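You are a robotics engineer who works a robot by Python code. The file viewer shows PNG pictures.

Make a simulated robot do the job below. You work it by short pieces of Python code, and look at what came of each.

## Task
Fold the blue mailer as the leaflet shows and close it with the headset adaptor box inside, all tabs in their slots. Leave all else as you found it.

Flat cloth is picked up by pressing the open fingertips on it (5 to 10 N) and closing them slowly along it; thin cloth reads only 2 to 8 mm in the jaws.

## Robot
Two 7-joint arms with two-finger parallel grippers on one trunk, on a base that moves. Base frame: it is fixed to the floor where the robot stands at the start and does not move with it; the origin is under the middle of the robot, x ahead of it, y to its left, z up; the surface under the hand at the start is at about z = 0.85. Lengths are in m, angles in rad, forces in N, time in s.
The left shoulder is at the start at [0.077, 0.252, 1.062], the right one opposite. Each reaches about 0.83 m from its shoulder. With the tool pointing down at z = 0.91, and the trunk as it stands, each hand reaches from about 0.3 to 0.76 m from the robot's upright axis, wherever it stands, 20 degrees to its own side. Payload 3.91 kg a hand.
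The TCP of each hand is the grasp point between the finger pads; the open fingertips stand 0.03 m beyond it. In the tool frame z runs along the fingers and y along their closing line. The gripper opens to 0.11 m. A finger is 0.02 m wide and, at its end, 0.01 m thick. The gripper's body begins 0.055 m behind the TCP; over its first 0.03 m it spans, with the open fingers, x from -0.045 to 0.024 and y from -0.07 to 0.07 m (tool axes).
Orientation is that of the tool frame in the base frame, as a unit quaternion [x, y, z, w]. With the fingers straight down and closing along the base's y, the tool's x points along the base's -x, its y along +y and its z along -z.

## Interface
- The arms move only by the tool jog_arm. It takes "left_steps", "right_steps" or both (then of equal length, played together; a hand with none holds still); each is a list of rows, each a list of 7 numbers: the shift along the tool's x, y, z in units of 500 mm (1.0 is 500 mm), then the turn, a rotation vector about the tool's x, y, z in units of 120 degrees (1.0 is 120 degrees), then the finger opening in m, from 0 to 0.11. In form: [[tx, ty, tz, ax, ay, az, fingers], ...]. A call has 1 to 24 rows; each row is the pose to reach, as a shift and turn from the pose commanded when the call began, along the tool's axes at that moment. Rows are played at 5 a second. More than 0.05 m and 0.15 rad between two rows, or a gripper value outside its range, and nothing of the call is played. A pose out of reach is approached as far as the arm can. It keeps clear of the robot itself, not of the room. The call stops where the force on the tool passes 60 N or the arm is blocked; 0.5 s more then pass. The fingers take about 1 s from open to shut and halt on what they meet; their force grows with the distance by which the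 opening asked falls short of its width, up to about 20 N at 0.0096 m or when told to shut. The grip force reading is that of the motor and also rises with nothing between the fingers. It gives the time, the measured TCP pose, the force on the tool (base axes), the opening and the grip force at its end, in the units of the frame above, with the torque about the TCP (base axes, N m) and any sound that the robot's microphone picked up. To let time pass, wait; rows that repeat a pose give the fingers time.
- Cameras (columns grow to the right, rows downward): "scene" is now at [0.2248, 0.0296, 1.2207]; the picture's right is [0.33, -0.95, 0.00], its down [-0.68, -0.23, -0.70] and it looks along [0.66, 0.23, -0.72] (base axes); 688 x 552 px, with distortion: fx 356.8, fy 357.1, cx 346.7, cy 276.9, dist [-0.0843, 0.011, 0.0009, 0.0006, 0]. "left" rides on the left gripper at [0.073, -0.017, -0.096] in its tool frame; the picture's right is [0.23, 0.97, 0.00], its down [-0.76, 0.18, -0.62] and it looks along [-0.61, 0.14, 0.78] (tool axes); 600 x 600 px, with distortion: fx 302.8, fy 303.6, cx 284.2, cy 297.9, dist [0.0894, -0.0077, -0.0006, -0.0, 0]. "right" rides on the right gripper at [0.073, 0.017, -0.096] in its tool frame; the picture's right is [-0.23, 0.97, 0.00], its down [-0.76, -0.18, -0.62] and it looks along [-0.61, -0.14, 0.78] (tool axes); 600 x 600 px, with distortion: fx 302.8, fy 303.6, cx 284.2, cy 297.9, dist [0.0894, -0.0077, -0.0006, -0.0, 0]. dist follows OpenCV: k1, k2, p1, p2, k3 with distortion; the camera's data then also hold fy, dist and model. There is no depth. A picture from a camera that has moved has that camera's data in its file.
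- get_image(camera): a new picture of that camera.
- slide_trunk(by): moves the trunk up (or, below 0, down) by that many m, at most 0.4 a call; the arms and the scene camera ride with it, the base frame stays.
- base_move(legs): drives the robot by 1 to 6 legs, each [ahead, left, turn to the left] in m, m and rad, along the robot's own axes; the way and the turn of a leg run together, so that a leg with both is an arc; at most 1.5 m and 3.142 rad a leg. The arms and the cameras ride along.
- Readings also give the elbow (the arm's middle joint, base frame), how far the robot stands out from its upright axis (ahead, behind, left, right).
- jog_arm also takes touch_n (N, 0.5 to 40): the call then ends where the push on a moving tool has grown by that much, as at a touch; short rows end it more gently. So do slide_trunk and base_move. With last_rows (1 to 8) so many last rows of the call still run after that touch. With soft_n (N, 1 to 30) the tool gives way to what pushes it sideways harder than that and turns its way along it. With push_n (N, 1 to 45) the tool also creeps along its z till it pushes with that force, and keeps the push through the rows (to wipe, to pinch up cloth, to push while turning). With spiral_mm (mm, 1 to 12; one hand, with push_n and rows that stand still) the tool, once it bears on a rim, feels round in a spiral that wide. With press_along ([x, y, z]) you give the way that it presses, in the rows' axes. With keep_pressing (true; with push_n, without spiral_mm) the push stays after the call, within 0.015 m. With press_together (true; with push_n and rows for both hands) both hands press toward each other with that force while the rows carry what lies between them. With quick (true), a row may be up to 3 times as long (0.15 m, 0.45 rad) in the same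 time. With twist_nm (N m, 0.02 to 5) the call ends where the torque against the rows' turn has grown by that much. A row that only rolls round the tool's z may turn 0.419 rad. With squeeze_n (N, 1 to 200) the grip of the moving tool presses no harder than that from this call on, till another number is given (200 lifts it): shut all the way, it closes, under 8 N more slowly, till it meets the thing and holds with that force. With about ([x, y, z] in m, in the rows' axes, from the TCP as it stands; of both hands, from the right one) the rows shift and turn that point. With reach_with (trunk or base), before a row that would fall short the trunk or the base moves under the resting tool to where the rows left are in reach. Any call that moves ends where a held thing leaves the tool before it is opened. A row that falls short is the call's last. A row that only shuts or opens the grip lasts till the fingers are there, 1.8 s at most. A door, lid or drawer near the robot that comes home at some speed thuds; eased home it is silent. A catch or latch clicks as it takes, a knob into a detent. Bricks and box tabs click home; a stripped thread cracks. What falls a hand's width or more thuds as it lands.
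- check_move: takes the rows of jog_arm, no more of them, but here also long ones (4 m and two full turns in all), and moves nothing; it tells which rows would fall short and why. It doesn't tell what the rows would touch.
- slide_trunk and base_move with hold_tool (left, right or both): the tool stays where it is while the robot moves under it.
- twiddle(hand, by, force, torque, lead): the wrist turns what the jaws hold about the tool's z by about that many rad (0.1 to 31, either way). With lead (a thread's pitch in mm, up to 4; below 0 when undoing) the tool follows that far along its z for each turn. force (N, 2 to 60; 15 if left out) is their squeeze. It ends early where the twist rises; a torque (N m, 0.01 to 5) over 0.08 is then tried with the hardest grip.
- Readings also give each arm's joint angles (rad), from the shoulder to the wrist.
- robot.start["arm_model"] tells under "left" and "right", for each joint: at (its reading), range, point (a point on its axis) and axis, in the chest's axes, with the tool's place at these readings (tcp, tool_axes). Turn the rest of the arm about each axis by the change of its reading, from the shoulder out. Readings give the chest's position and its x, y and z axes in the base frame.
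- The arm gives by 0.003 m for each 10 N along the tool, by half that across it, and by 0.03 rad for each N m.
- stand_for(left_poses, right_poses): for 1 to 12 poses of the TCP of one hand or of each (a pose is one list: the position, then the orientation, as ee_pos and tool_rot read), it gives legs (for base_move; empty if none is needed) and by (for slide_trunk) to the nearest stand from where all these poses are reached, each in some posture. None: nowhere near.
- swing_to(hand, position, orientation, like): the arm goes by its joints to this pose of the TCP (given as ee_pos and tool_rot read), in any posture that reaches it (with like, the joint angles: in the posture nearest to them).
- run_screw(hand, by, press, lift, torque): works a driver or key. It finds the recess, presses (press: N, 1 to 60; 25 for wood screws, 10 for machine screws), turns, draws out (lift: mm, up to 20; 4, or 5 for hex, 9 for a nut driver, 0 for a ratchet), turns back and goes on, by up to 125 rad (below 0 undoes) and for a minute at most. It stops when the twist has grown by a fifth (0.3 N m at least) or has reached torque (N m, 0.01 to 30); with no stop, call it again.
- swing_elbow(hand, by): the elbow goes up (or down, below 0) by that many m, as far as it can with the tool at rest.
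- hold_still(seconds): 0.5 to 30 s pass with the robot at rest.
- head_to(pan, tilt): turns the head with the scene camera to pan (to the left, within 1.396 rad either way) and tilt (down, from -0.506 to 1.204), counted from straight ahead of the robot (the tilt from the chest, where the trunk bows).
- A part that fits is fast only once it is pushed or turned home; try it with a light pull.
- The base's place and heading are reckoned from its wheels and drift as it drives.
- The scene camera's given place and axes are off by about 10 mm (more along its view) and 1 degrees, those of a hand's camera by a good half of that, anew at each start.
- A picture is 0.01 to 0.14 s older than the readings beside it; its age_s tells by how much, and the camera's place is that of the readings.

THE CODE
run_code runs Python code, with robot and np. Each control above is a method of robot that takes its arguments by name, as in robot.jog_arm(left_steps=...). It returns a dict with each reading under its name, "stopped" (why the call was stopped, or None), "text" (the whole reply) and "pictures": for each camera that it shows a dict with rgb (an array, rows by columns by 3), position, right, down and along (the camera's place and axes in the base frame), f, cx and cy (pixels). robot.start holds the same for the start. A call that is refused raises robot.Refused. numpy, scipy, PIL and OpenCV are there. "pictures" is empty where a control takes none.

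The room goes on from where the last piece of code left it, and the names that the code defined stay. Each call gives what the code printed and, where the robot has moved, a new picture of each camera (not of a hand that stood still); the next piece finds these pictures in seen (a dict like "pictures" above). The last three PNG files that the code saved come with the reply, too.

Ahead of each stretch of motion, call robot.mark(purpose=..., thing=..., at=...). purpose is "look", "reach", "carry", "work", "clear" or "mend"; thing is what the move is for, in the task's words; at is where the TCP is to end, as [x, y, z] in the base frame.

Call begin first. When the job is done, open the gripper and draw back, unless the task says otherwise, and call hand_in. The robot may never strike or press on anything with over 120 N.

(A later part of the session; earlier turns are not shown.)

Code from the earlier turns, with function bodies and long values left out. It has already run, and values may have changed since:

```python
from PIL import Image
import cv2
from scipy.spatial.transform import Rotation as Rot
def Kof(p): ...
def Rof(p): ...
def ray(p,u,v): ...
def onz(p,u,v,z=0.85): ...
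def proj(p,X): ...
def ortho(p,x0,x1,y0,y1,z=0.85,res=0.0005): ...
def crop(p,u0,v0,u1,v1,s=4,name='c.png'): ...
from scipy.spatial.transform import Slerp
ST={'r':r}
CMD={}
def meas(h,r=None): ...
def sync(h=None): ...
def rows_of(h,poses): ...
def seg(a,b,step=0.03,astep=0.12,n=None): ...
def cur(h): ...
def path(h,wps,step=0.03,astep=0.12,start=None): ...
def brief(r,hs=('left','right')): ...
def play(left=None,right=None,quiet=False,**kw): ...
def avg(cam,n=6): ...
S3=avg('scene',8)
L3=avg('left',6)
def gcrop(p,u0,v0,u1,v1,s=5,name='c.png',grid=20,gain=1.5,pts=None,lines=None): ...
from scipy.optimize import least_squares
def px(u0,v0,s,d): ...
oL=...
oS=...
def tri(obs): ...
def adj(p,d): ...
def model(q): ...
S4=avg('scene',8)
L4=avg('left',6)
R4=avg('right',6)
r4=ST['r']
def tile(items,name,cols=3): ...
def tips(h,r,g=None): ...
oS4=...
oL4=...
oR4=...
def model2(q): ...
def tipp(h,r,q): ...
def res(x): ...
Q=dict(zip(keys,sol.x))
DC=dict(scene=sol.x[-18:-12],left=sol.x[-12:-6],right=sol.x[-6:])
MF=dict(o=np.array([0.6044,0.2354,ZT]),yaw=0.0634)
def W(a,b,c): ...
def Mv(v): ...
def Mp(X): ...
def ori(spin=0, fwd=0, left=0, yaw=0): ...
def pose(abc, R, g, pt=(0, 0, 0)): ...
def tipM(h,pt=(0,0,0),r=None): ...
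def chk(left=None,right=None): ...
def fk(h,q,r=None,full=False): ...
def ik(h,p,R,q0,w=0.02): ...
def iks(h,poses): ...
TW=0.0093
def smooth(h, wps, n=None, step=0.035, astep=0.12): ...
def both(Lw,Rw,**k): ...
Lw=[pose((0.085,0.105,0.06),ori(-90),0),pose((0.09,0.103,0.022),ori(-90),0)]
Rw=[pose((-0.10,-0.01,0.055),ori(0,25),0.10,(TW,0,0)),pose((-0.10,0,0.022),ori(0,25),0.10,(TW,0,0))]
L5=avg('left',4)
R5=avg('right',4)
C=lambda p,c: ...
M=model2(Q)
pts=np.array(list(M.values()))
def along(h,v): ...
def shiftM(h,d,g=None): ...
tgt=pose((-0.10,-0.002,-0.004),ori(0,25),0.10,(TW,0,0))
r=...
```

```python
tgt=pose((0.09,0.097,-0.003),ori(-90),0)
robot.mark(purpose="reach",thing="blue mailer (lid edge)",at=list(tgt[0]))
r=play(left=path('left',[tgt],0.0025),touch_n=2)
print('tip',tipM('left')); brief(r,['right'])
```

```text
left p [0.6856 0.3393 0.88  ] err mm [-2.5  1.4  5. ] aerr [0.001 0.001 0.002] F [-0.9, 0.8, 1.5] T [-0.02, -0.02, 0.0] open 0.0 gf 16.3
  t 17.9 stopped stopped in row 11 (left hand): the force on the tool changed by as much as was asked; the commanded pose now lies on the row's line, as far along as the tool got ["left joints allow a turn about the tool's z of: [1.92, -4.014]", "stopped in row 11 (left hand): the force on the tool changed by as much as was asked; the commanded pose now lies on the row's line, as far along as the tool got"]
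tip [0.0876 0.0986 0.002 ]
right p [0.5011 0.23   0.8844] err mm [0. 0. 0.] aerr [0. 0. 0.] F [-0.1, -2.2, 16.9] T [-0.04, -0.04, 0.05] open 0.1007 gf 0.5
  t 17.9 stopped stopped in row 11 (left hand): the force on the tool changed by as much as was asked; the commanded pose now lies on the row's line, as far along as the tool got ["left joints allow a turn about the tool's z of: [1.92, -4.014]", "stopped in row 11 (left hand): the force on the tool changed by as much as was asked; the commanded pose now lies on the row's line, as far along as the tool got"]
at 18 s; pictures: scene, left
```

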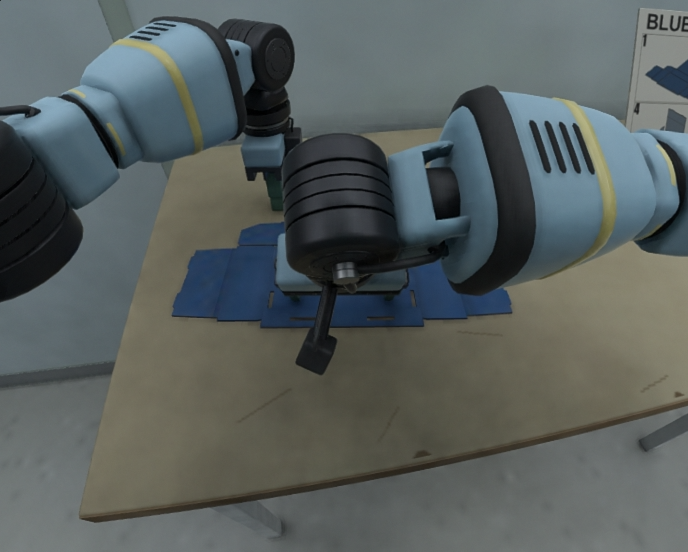

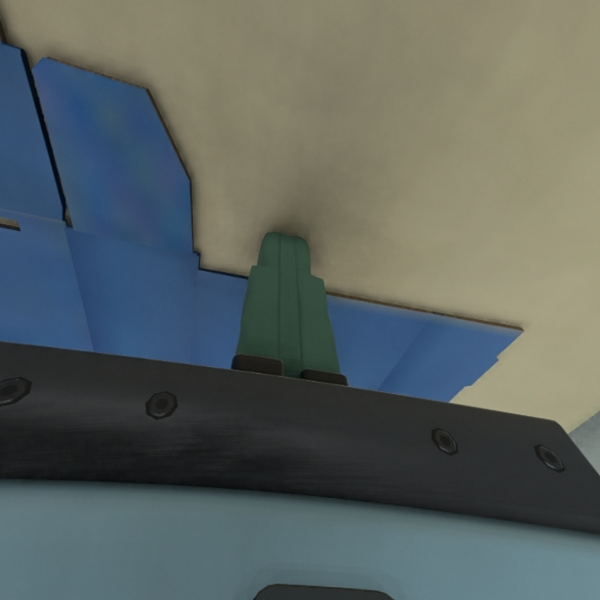

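```python
ZT=0.854; MF['o'][2]=ZT
def rep(h,pt=(0,0,0)):
    r=ST['r']; print(h,'tip',np.round(tipM(h,pt)*1000,1),'F(M)',np.round(Mv(r[h+'_wrist_force']),1),'T(M)',np.round(Mv(r[h+'_ft_torque']),2),'open',r[h+'_opening'])
def brief(r,hs=('left','right')):
    for h in hs:
        p,R=meas(h,r)
        print(h,'tip mm',np.round(tipM(h,r=r)*1000,1),'err',np.round(Mv(p-CMD[h][0])*1000,1),'aerr',np.round(Mv((R*CMD[h][1].inv()).as_rotvec()),3),'F',np.round(Mv(r[h+'_wrist_force']),1),'T',np.round(Mv(r[h+'_ft_torque']),2),'open',r[h+'_opening'],'gf',r[h+'_finger_force'])
    ex=[l for l in r['text'].split('\n') if not l.startswith(('left_','right_','time_s','trunk travel','robot x','stands out','chest','head pan','left joints allow','right joints allow'))]
    print('  t',r['time_s'],ex)
tgt=shiftM('left',(0,-0.016,0.0004))
robot.mark(purpose="work",thing="blue mailer (back wall and lid)",at=list(tgt[0]))
r=play(left=path('left',[tgt],0.001),touch_n=4)
brief(r,['right'])
```

```text
left tip mm [89.1 91.8  0.8] err [1.5 9.2 0.4] aerr [0. 0. 0.] F [ 0.2  0.7 -0.2] T [ 0.02 -0.01  0.  ] open 0.0 gf 15.8
  t 20.4 ["stopped in row 10 (left hand): the force on the tool changed by as much as was asked; the commanded pose now lies on the row's line, as far along as the tool got"]
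right tip mm [-92.2   1.1   6.9] err [ 0.1 -0.   0. ] aerr [ 0.001 -0.    -0.004] F [-0.2 -2.1 17.7] T [-0.06 -0.06 -0.04] open 0.1007 gf 0.6
  t 20.4 ["stopped in row 10 (left hand): the force on the tool changed by as much as was asked; the commanded pose now lies on the row's line, as far along as the tool got"]
at 20 s; pictures: scene, left
```

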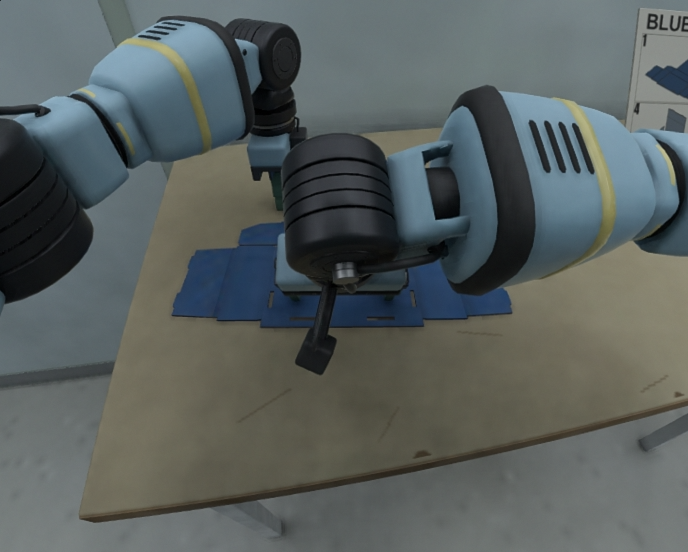

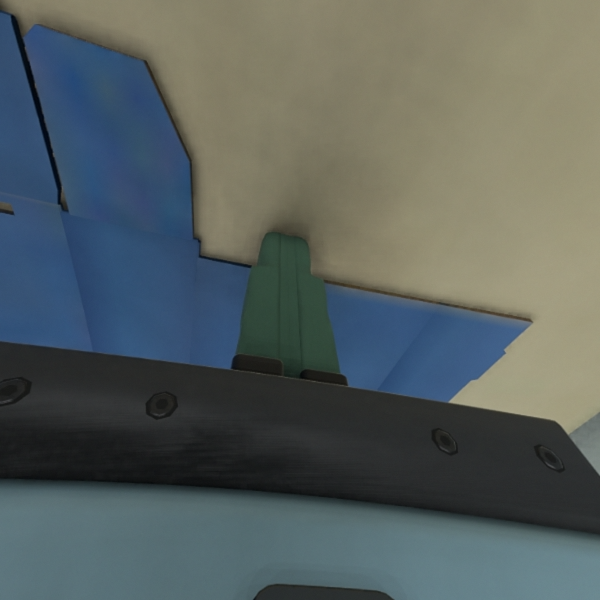

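```python
HC=0.0015
def arcL(t0,angs,tilts):
    # rows that carry the left fingertip's leading edge round the back crease; t0 = tip at angle 0
    out=[]
    for th,l in zip(np.radians(angs),tilts):
        a=t0[0]*np.cos(th)-(t0[2]-HC)*np.sin(th); c=HC+t0[0]*np.sin(th)+(t0[2]-HC)*np.cos(th)
        out.append(pose((a,t0[1],c),ori(-90,0,-l),0,(-0.01,0,0)))
    return out
t0=tipM('left',(-0.01,0,0)); t0[2]=0.0003
r=play(left=arcL(t0,[0]*4,[0]*4),push_n=5,press_along=along('left',(0,-1,0)),keep_pressing=True); sync('left'); brief(r,['right'])
t0=tipM('left',(-0.01,0,0)); print(t0)
A=[1,2.5,4.5,7,10,13,16,20,20,20]
r=play(left=arcL(t0,A,[0]*len(A)),push_n=5,press_along=along('left',(0,-1,0)),keep_pressing=True); sync('left'); brief(r,['right'])
```

```text
left tip mm [89.3 91.4  0.8] err [ 0.3 -0.6  0.5] aerr [0.007 0.004 0.003] F [-0.5  4.8  0.9] T [0.12 0.   0.03] open 0.0 gf 15.6
  t 21.4 []
right tip mm [-92.2   1.1   6.9] err [ 0.1 -0.   0. ] aerr [ 0.001 -0.    -0.006] F [ 0.5 -3.7 16.9] T [-0.05 -0.05 -0.1 ] open 0.1007 gf 0.3
  t 21.4 []
[0.0893 0.0814 0.0007]
left tip mm [84.3 79.5 29.8] err [  0.1 -11.9  -1.5] aerr [-0.001 -0.001 -0.001] F [0.  0.1 0.1] T [ 0.03 -0.01  0.01] open 0.0 gf 15.7
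  t 23.8 []
right tip mm [-92.1   1.    6.9] err [ 0.1 -0.1  0. ] aerr [ 0.002 -0.002 -0.01 ] F [-0.4 -2.9 17.4] T [-0.1  -0.05 -0.22] open 0.1007 gf 0.3
  t 23.8 []
at 24 s; pictures: scene, left
```

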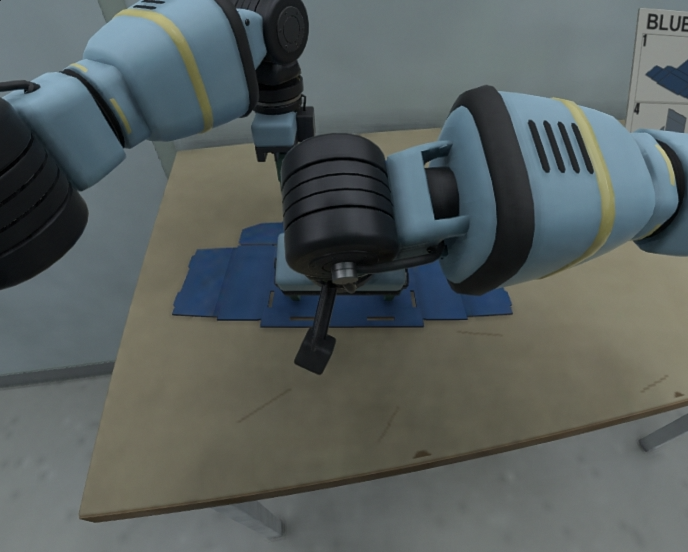

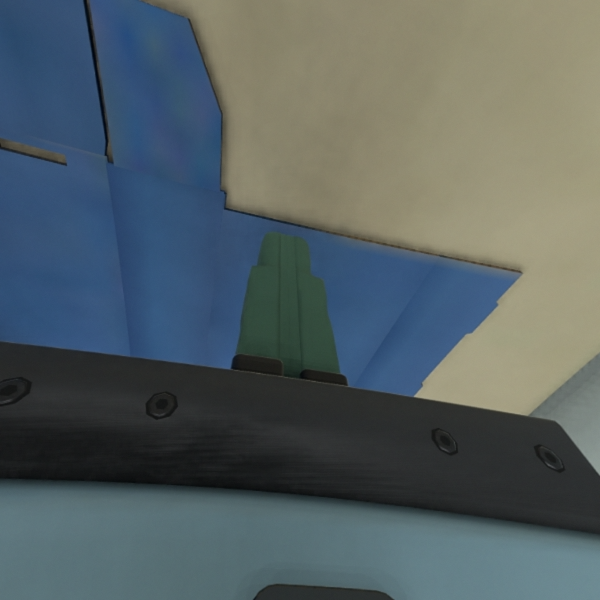

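```python
g=robot.get_image(camera='left'); print(g['text'][:600])
L6=avg('left',4)
q=dict(Q); q.update(z=ZT+0.0027,aB=0,aL=0,aF=0,aLe=0,aRe=0,aLw=0,aRw=0,aLf=0,aRf=0)
pts=np.array(list(model2(q).values()))
gcrop(C(L6,'left'),0,0,540,400,3,'a.png',pts=pts)
print(Mp(L6['position']))
```

```text
taken
[0.0663 0.1513 0.1517]
at 24 s; pictures: a.png
```

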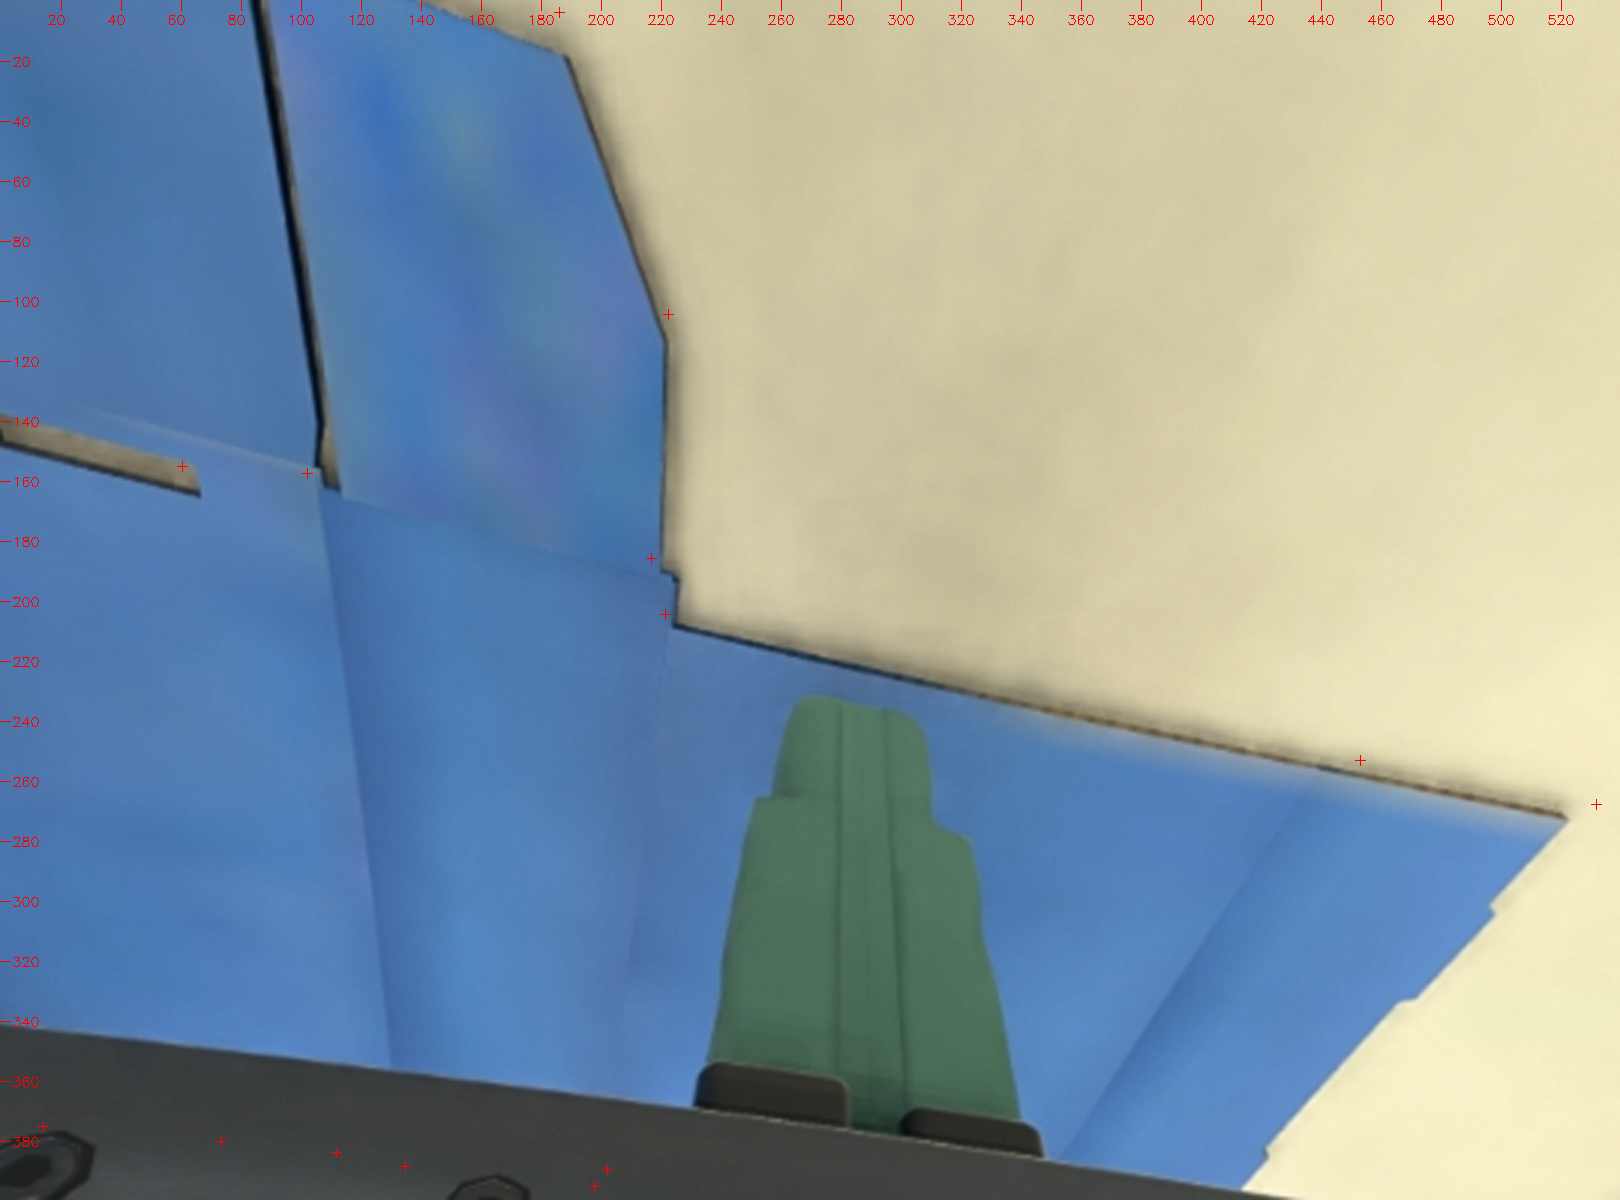

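```python
oL5={**px(0,0,5,dict(L_spF=(180,186),L_fFI=(213,302),L_eON=(378,355),L_eOF=(805,487),L_eC=(982,873),L_eIF=(994,1202),L_lr=(1018,1283),L_bc=(435,1088),L_s2f=(237,1080))),**px(280,220,5,dict(L_lF=(1084,467),L_lc=(688,392)))}
oR5=px(0,0,3,dict(R_bN=(44,519),R_wNI=(125,584),R_fso=(345,538),R_fsi=(563,488),R_s1n=(270,654),R_s1f=(384,750),L_bN=(1670,67),L_wNI=(1607,195),L_fsi=(997,378),L_fso=(1270,301),L_s1n=(1465,368),L_s1f=(1395,531),L_lr=(1220,905),R_lr=(688,990),R_bc=(580,930)))
oL6=px(0,0,3,dict(L_eOF=(564,58),L_eC=(663,338),L_eIF=(660,573),L_lr=(672,628),L_bc=(318,488),L_s2f=(196,482),L_lF=(1568,822)))
par1=dict(Q); par1.update(mx=0,my=0,myaw=0,fS=1,fL=1,fR=1); keys=list(par1)
def adjf(p,d,f):
    q=adj(p,d); q['f']=p['f']*f; q['fy']=p['fy']*f; return q
def res(x,show=False):
    q=dict(zip(keys,x[:len(keys)])); dS=x[-18:-12]; dL=x[-12:-6]; dR=x[-6:]
    M=model2(q); out=[]; Ro=Rot.from_euler('z',q['oyaw']); c=np.array([0,0.1,0])
    Mo={k:Ro.apply(v-c)+c+[q['ox'],q['oy'],0] for k,v in M.items()}
    q6=dict(q); q6.update(x=q['x']+q['mx'],y=q['y']+q['my'],yaw=q['yaw']+q['myaw']); M6=model2(q6)
    S=lambda p:adjf(p,dS,q['fS']); L=lambda p:adjf(p,dL,q['fL']); R=lambda p:adjf(p,dR,q['fR'])
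    for p,o,m,sg in ((S(S3),oS,Mo,.4),(L(L3),oL,Mo,.4),(S(S4),oS4,M,.4),(L(L4),oL4,M,.4),(R(R4),oR4,M,.5),(L(L5),oL5,M,.7),(R(R5),oR5,M,.7),(L(L6),oL6,M6,.7)):
        e=(proj(p,[m[k] for k in o])-np.array(list(o.values()))); out+=list((e/sg).ravel())
        if show: print(np.round(np.sqrt((e**2).mean()),2),end=' ')
    tl=tipp('left',r4,q); tr=tipp('right',r4,q)
    e=np.r_[(proj(R(R4),tr)-[[163,250],[180.7,282],[413,196],[411,239.5]]).ravel(),(proj(L(L4),tl)-[[153.7,205],[155.7,245],[403,259.5],[385,291]]).ravel(),(proj(S(S4),[tr[2],tl[0]])-[[571.5,323.7],[100.7,231.8]]).ravel()]
    if show: print('\n',np.round(e,1))
    out+=list(e/0.8)
    sg=np.array([.0035,.0035,.006,.006,.006,.006])
    out+=list(dS/np.array([.006,.006,.01,.01,.01,.01]))+list(dL/sg)+list(dR/sg)+[(q['z']-(0.880-q['tz']+0.0027))/0.0004,q['aB']/0.005,q['aL']/0.005,q['aF']/0.05,(q['Lf']-q['Hb'])/0.003,q['ox']/0.005,q['oy']/0.005,q['oyaw']/0.01,(q['tz']-0.03)/0.004]
    out+=[(q[k]-1)/0.01 for k in ('fS','fL','fR')]+[q[k]/0.01 for k in ('aLw','aRw','aLe','aRe')]
    return np.array(out)
sol=least_squares(res,np.r_[list(par1.values()),DC['scene'],DC['left'],DC['right']],x_scale=0.01,loss='soft_l1')
Q=dict(zip(keys,sol.x)); sd=np.sqrt(np.diag(np.linalg.inv(sol.jac.T@sol.jac))); res(sol.x,True)
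for k,s_ in zip(keys,sd): print(k,round(Q[k],4),'+-',round(s_,4),end=' | ')
DC=dict(scene=sol.x[-18:-12],left=sol.x[-12:-6],right=sol.x[-6:]); FC=dict(scene=Q['fS'],left=Q['fL'],right=Q['fR']); print(DC)
C=lambda p,c: adjf(p,DC[c],FC[c])
```

```text
0.37 0.31 0.24 0.44 0.28 0.85 0.49 1.11 
 [ 0.7 -0.3  1.3  0.5 -1.4 -0.1 -1.3 -1.8  0.4  0.7  0.5  1.2 -0.2 -1.4 -0.4 -1.1  1.  -1.4 -2.6 -1.6]
x 0.6046 +- 0.0003 | y 0.2347 +- 0.0002 | z 0.8522 +- 0.0008 | yaw 0.0609 +- 0.001 | W 0.0942 +- 0.0002 | D 0.1348 +- 0.0003 | Dw 0.1243 +- 0.0003 | H 0.0531 +- 0.0002 | Df 0.1209 +- 0.0003 | Ff 0.0029 +- 0.0003 | Hf 0.0568 +- 0.0002 | T 0.003 +- 0.0002 | sb 0.0868 +- 0.0001 | s1n 0.1079 +- 0.0003 | s1f 0.0816 +- 0.0003 | s2n 0.0431 +- 0.0004 | s2f 0.0166 +- 0.0003 | fa 0.1241 +- 0.0003 | fso 0.0608 +- 0.0002 | fsi 0.029 +- 0.0002 | t1n 0.1046 +- 0.0003 | t1f 0.0847 +- 0.0004 | t2n 0.0391 +- 0.0004 | t2f 0.0191 +- 0.0005 | Hb 0.0531 +- 0.0003 | Wb 0.0903 +- 0.0002 | E 0.0567 +- 0.0002 | eN 0.0067 +- 0.0003 | eF 0.0493 +- 0.0004 | eO 0.0348 +- 0.0003 | eC 0.0326 +- 0.0002 | Wl 0.0814 +- 0.0002 | Ll 0.1234 +- 0.0006 | Lf 0.049 +- 0.0008 | aLw -0.005 +- 0.005 | aRw -0.0133 +- 0.0067 | aLf 0.0034 +- 0.0102 | aRf 0.0149 +- 0.0126 | aB -0.0011 +- 0.0034 | aL 0.0019 +- 0.0044 | aF 0.0159 +- 0.0171 | aLe -0.0075 +- 0.0053 | aRe -0.0124 +- 0.008 | sp 0.0057 +- 0.0002 | Ff2 0.0059 +- 0.0006 | Df2 0.1175 +- 0.0003 | tz 0.0282 +- 0.001 | tw 0.0095 +- 0.0002 | ox 0.0008 +- 0.0002 | oy -0.0007 +- 0.0006 | oyaw -0.0032 +- 0.0009 | mx -0.0007 +- 0.0003 | my -0.0017 +- 0.0002 | myaw -0.0069 +- 0.0026 | fS 1.0114 +- 0.0053 | fL 1.0041 +- 0.0019 | fR 0.99 +- 0.0046 | {'scene': array([0.0015, 0.0124, 0.0147, 0.0076, 0.0127, 0.0155]), 'left': array([ 0.0016, -0.0014,  0.0039, -0.0222,  0.0014,  0.0046]),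 'right': array([ 0.0004,  0.0055,  0.006 , -0.001 , -0.0038, -0.0035])}
at 24 s; pictures: none, as the robot has not moved
```

```python
TZ=0.03; ZT=0.85; TW=0.01; MF=dict(o=np.array([0.6039,0.2330,ZT]),yaw=0.054)
robot.mark(purpose="mend",thing="blue mailer (back wall's shoulder)",at=list(W(0.02,0.094,0.03)))
r=play(right=[cur('right')]*2,push_n=28,press_along=along('right',(0,0,-1)),keep_pressing=True); sync()
brief(r,['left'])
PT=(-0.01,0.04,0); R1=ori(-90,-2.5)
w=[pose((0.061,0.0842,0.018),R1,0.08,PT),pose((0.060,0.0842,0.007),R1,0.08,PT)]
r=play(left=smooth('left',w,n=7)+[w[-1]]); rep('left',PT)
```

```text
right tip mm [-89.8   2.4   7.3] err [-0.1 -0.2 -0.1] aerr [ 0.002 -0.01  -0.008] F [ 1.4 -2.5 29.6] T [-0.15 -0.17 -0.15] open 0.1007 gf 0.3
  t 24.7 []
left tip mm [83.  77.6 31.2] err [0. 0. 0.] aerr [0. 0. 0.] F [-0.1 -1.  -0.6] T [0.03 0.05 0.01] open 0.0 gf 15.7
  t 24.7 []
left tip mm [20.2 94.4  7.8] err [ 0.1  0.4 -0.9] aerr [-0.006 -0.002 -0.   ] F [ 0.5 -0.   0.2] T [-0.   -0.08  0.03] open 0.0801 gf 0.0
  t 27.4 []
left tip [60.2 84.4  6.2] F(M) [ 0.5 -0.   0.2] T(M) [-0.   -0.08  0.03] open 0.0801
at 27 s; pictures: scene, left
```

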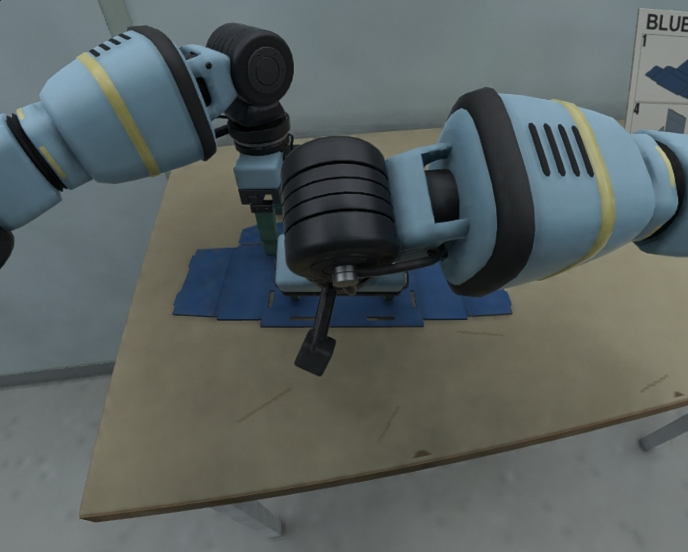

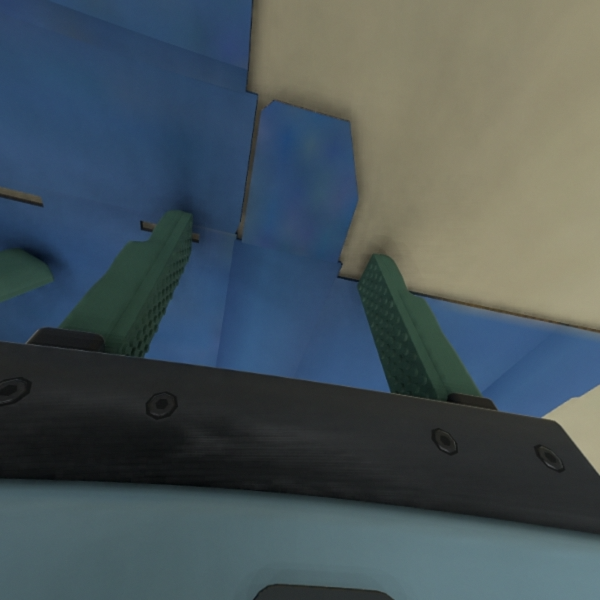

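```python
L7=C(avg('left',4),'left'); p_,R_=meas('left')
pp=[p_+R_.apply([x,0.04,z]) for x in (-0.01,0.01) for z in (0.028,)]
gcrop(L7,320,235,440,315,12,'a.png',grid=10,pts=pp+[W(0.0531,0.0814,0.0025),W(0.0531,0.0903,0.0025),W(0.09,0.0814,0.0025)],gain=2)
```

```text
at 27 s; pictures: a.png
```

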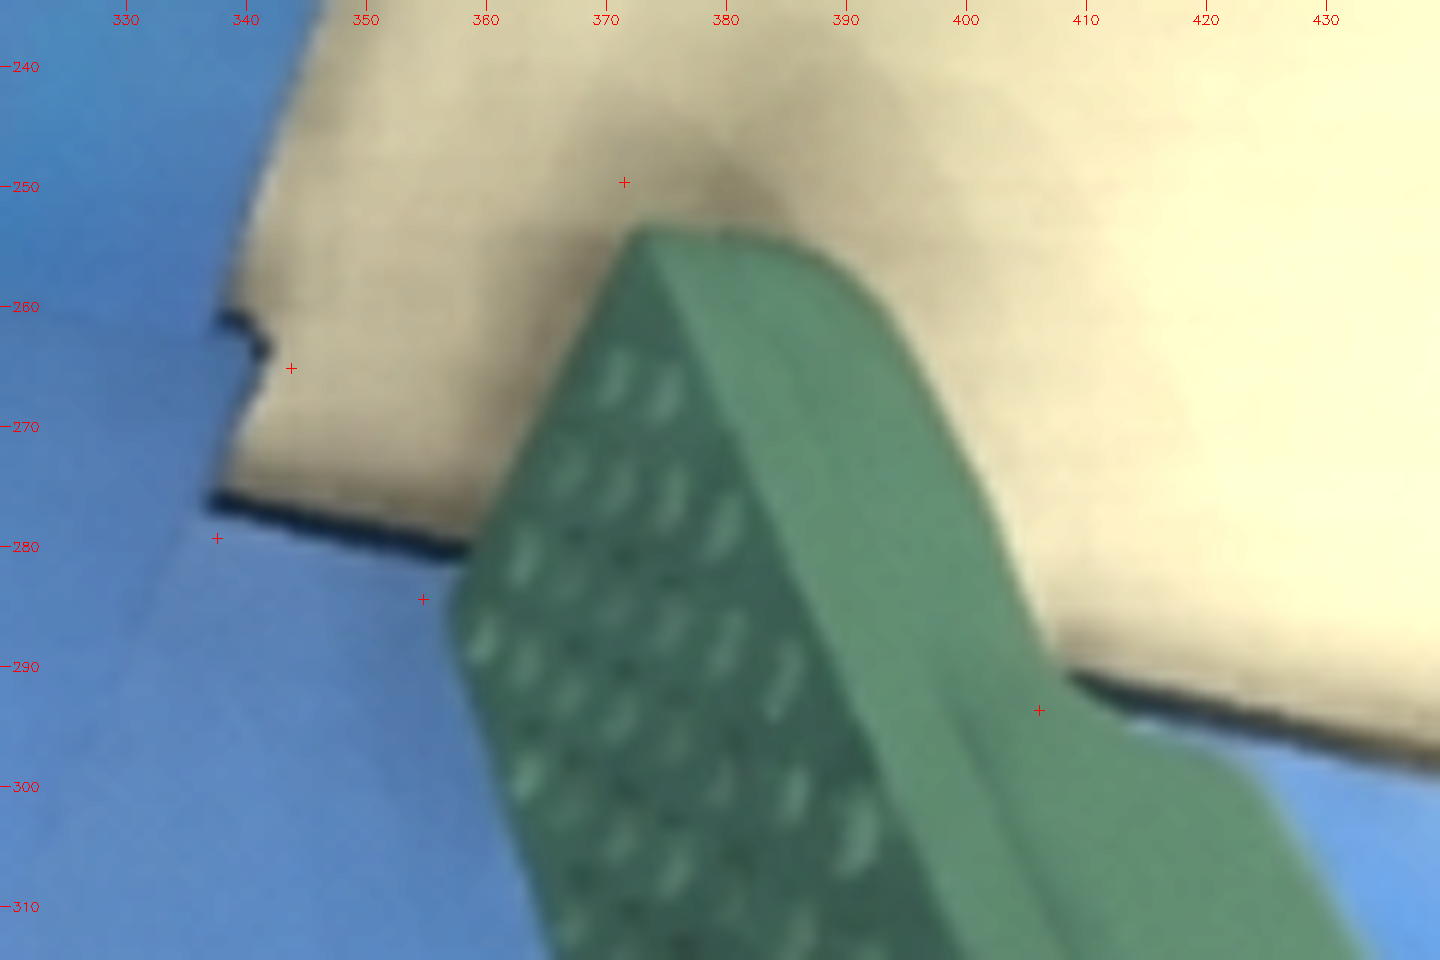

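```python
r=play(left=path('left',[shiftM('left',(0,0.001,-0.001)),shiftM('left',(0,0.001,-0.009))],0.001),touch_n=2); rep('left',PT)
c=tipM('left',PT)[2]
if c<0.0012:
    r=play(left=path('left',[shiftM('left',(-0.012,0,0.0001))],0.001),touch_n=4); rep('left',PT)
```

```text
left tip mm [22.  94.3  2.2] err [ 1.9 -0.7  2.5] aerr [-0.006 -0.002 -0.   ] F [ 0.3 -0.2  1.1] T [-0.01 -0.03  0.01] open 0.0801 gf 0.1
  t 29.5 ["stopped in row 8 (left hand): the force on the tool changed by as much as was asked; the commanded pose now lies on the row's line, as far along as the tool got"]
left tip [62.  84.3  0.6] F(M) [ 0.3 -0.2  1.1] T(M) [-0.01 -0.03  0.01] open 0.0801
left tip mm [10.3 95.   1.8] err [ 0.2  0.7 -0.5] aerr [-0.001 -0.001  0.   ] F [ 1.3 -0.1  0.1] T [ 0.01 -0.08  0.  ] open 0.0805 gf 1.2
  t 32.9 ["stopped in row 13 (left hand): the force on the tool changed by as much as was asked; the commanded pose now lies on the row's line, as far along as the tool got"]
left tip [50.2 85.   0.3] F(M) [ 1.3 -0.1  0.1] T(M) [ 0.01 -0.08  0.  ] open 0.0805
at 33 s; pictures: scene, left
```

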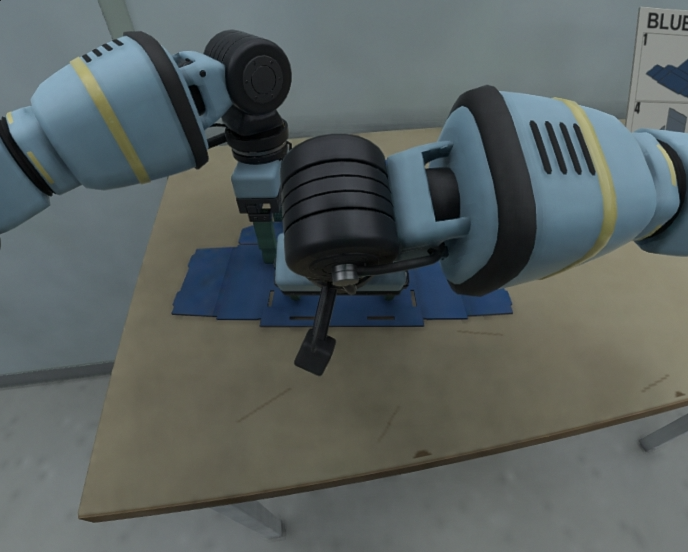

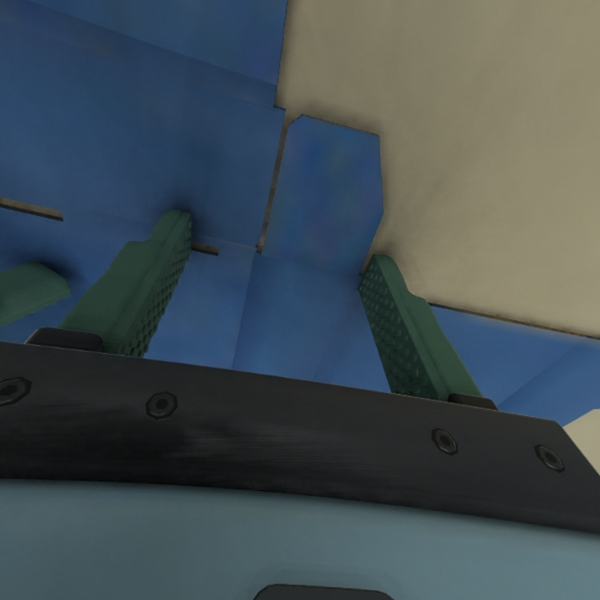

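```python
robot.mark(purpose="work",thing="blue mailer (back wall up)",at=list(W(0.0,0.105,0.05)))
r=play(left=[cur('left')]*4,push_n=9,press_along=along('left',(-1,0,0)),keep_pressing=True); sync('left'); rep('left',PT); brief(r,['right'])
t0=tipM('left',PT); RB=0.053; ac=t0[0]-RB
def arcB(angs,tilts,da=0):
    return [pose((ac+da+RB*np.cos(th),t0[1],t0[2]+RB*np.sin(th)),ori(-90,-2.5,-l),0.08,PT) for th,l in zip(np.radians(angs),tilts)]
r=play(left=arcB([2,5,9,13,15,15,15],[0,0,3,7,9,9,9]),push_n=9,press_along=along('left',(-1,0,0)),keep_pressing=True); sync('left'); rep('left',PT); brief(r,['right'])
```

```text
left tip mm [10.  95.6  2.7] err [-0.5  0.5  0.9] aerr [ 0.001 -0.007  0.004] F [ 7.1 -0.4  0.7] T [ 0.03 -0.23  0.12] open 0.0819 gf 4.1
  t 33.9 []
left tip [50.  85.7  1.5] F(M) [ 7.1 -0.4  0.7] T(M) [ 0.03 -0.23  0.12] open 0.0819
right tip mm [-90.    2.6   7.3] err [-0.2  0.1  0. ] aerr [-0.     0.002  0.002] F [-0.2 -3.3 29.1] T [-0.2  -0.1  -0.11] open 0.1007 gf 0.3
  t 33.9 []
left tip mm [-1.7 95.6 15. ] err [-9.7 -0.4 -0.3] aerr [ 0.004  0.01  -0.007] F [ 0.3 -0.2 -0.3] T [0.   0.01 0.03] open 0.0802 gf 0.1
  t 35.7 []
left tip [38.2 85.1 14.4] F(M) [ 0.3 -0.2 -0.3] T(M) [0.   0.01 0.03] open 0.0802
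right tip mm [-89.2   2.4   6.8] err [ 0.6 -0.1 -0.5] aerr [0.001 0.002 0.006] F [ 0.7 -1.7 27.4] T [-0.16 -0.12  0.04] open 0.1007 gf 0.3
  t 35.7 []
at 36 s; pictures: scene, left
```

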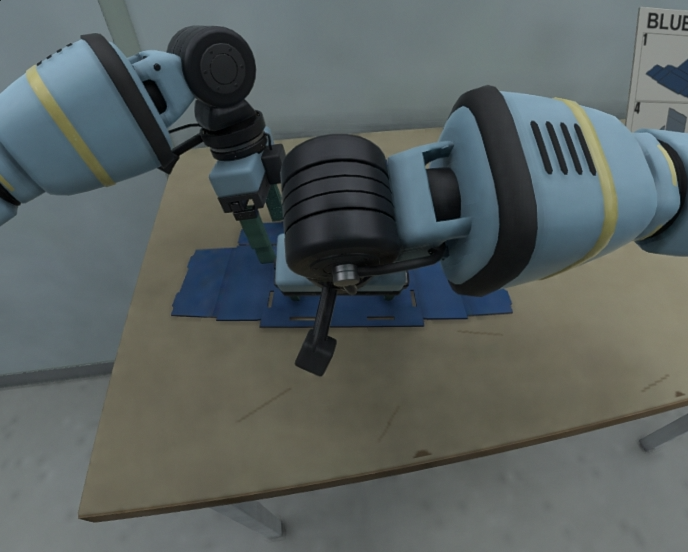

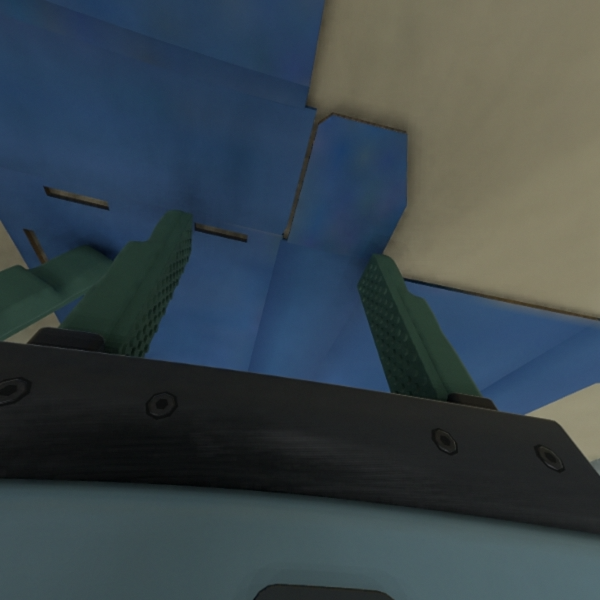

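```python
robot.mark(purpose="mend",thing="blue mailer (back wall's shoulder)",at=list(W(0.015,0.094,0.03)))
r=robot.hold_still(seconds=0.5); ST['r']=r; sync(); brief(r)
w=[pose((0.056,0.085,0.011),R1,0.08,PT),pose((0.0565,0.085,0.003),R1,0.08,PT)]
r=play(left=smooth('left',w,n=6)); rep('left',PT)
r=play(left=path('left',[shiftM('left',(0,0,-0.005))],0.001),touch_n=2); rep('left',PT)
L8=C(avg('left',3),'left'); gcrop(L8,220,90,600,350,4,'a.png')
```

```text
left tip mm [-4.9 95.3 14.6] err [0. 0. 0.] aerr [0. 0. 0.] F [-0.8  0.5 -0.6] T [ 0.02 -0.03  0.01] open 0.0802 gf 0.0
right tip mm [-89.2   2.4   6.8] err [0. 0. 0.] aerr [0. 0. 0.] F [ 0.8 -2.9 28.2] T [-0.23 -0.12 -0.01] open 0.1007 gf 0.1
  t 36.2 []
left tip mm [13.1 94.7  4.9] err [-3.4 -0.1  0.2] aerr [-0.006  0.     0.001] F [ 0.   0.3 -0.5] T [ 0.04 -0.03 -0.03] open 0.0802 gf 0.1
  t 37.8 []
left tip [53.1 84.7  3.2] F(M) [ 0.   0.3 -0.5] T(M) [ 0.04 -0.03 -0.03] open 0.0802
left tip mm [14.3 95.1  2.4] err [-2.2  0.3  2.7] aerr [-0.006  0.     0.001] F [-0.5 -0.1  0.8] T [-0.   -0.04 -0.02] open 0.0802 gf 0.4
  t 39.3 ["stopped in row 5 (left hand): the force on the tool changed by as much as was asked; the commanded pose now lies on the row's line, as far along as the tool got"]
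left tip [54.3 85.2  0.7] F(M) [-0.5 -0.1  0.8] T(M) [-0.   -0.04 -0.02] open 0.0802
at 39 s; pictures: scene, left, a.png
```

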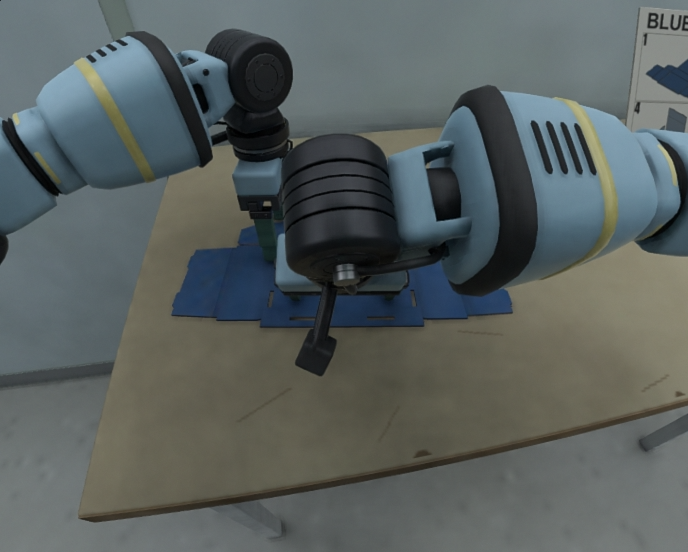

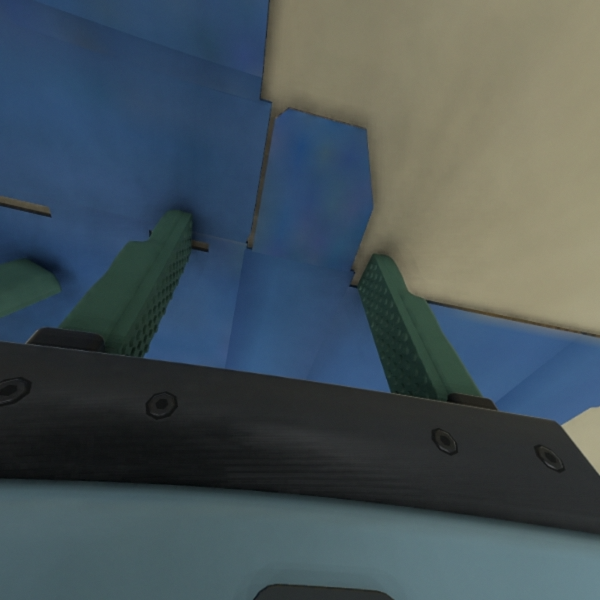

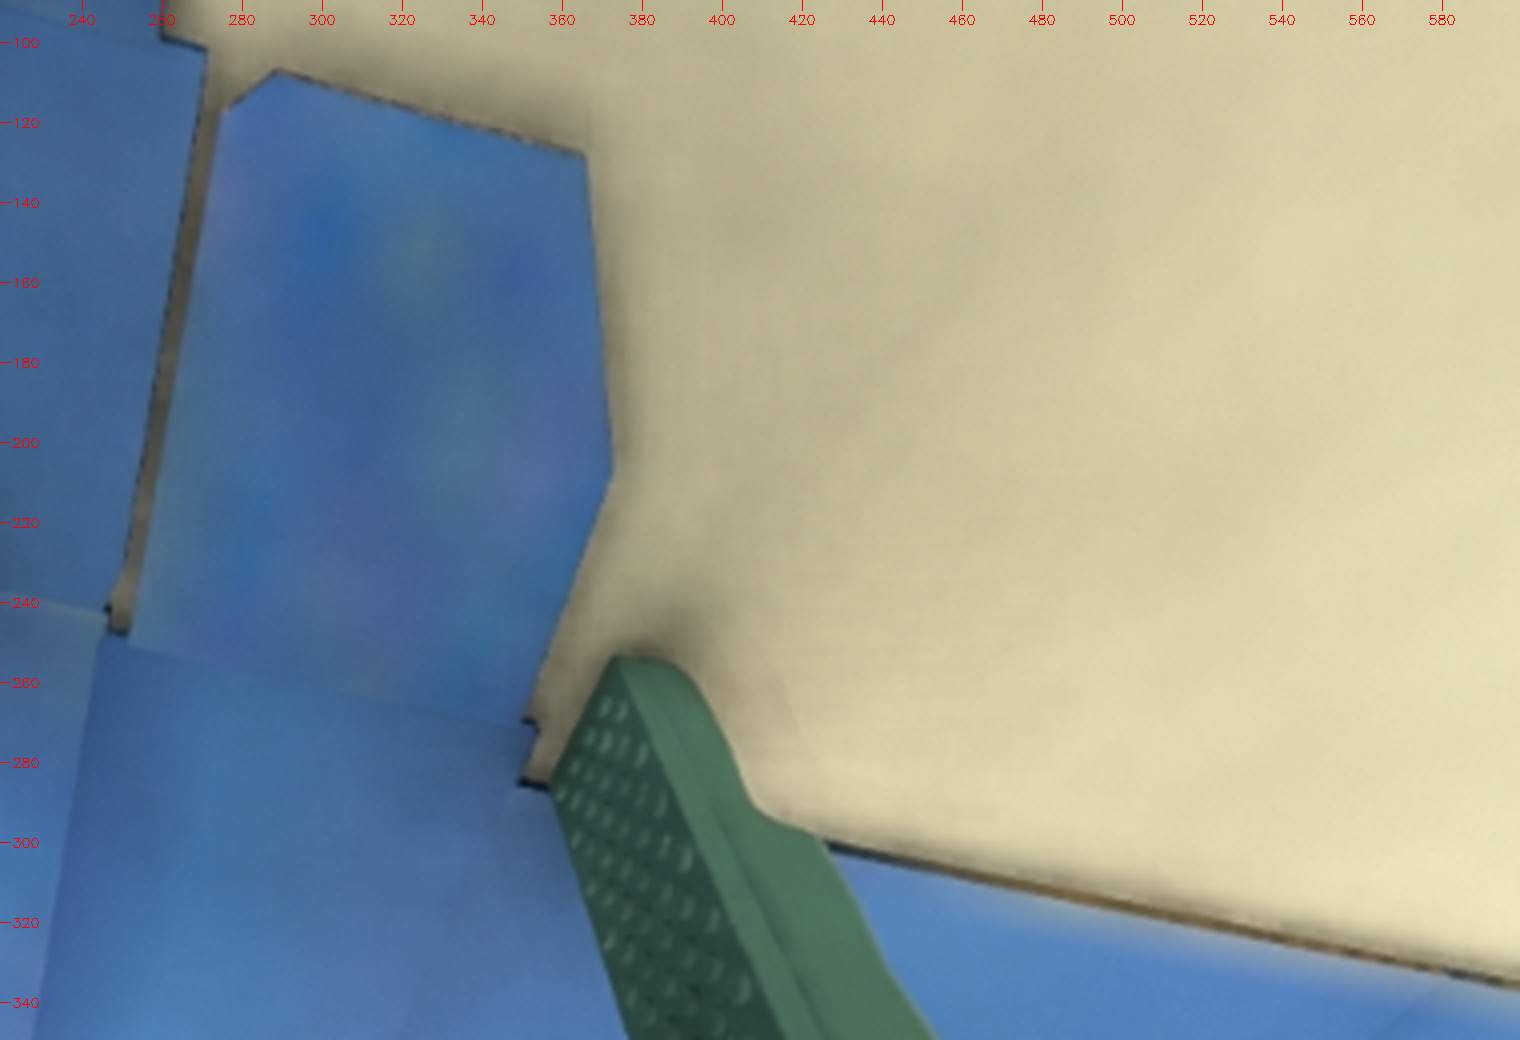

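```python
robot.mark(purpose="work",thing="blue mailer (back wall up)",at=list(W(0.005,0.094,0.04)))
t=shiftM('left',(-0.0085,0,-0.0008))
r=play(left=path('left',[t],0.002)+[t]*4,quiet=True); rep('left',PT); rep('right'); print(r['left_finger_force'])
Ls=[robot.get_image(camera='left')['pictures']['left']]
for k in range(2):
    t=shiftM('left',(0,0,0.0025)); r=play(left=path('left',[t],0.0013)+[t]*3,quiet=True); rep('left',PT); print(r['left_finger_force'])
    Ls.append(robot.get_image(camera='left')['pictures']['left'])
    if Mv(r['left_wrist_force'])[0]<3: break
def strip(ps,u0,v0,u1,v1,s,name,gain=1.8,vert=True):
    ims=[np.clip(cv2.resize(p['rgb'][v0:v1,u0:u1],None,fx=s,fy=s,interpolation=cv2.INTER_CUBIC)*float(gain),0,255).astype(np.uint8) for p in ps]
    Image.fromarray((np.vstack if vert else np.hstack)(ims)).save(name)
strip(Ls,240,225,600,350,4,'a.png')
```

```text
left tip [49.1 84.9  0.4] F(M) [ 7.4 -0.4  1.7] T(M) [-0.03 -0.31  0.02] open 0.082
right tip [-89.3   2.4   6.8] F(M) [-1.7 -1.1 27.2] T(M) [-0.18 -0.06 -0.01] open 0.1007
3.6
left tip [47.8 86.   0.5] F(M) [ 7.9 -0.6 -1.7] T(M) [ 0.01 -0.17  0.01] open 0.0816
3.2
left tip [48.5 86.2  4.4] F(M) [ 6.   0.2 -1.4] T(M) [-0.01 -0.11  0.02] open 0.0816
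2.6
at 43 s; pictures: scene, left, a.png
```

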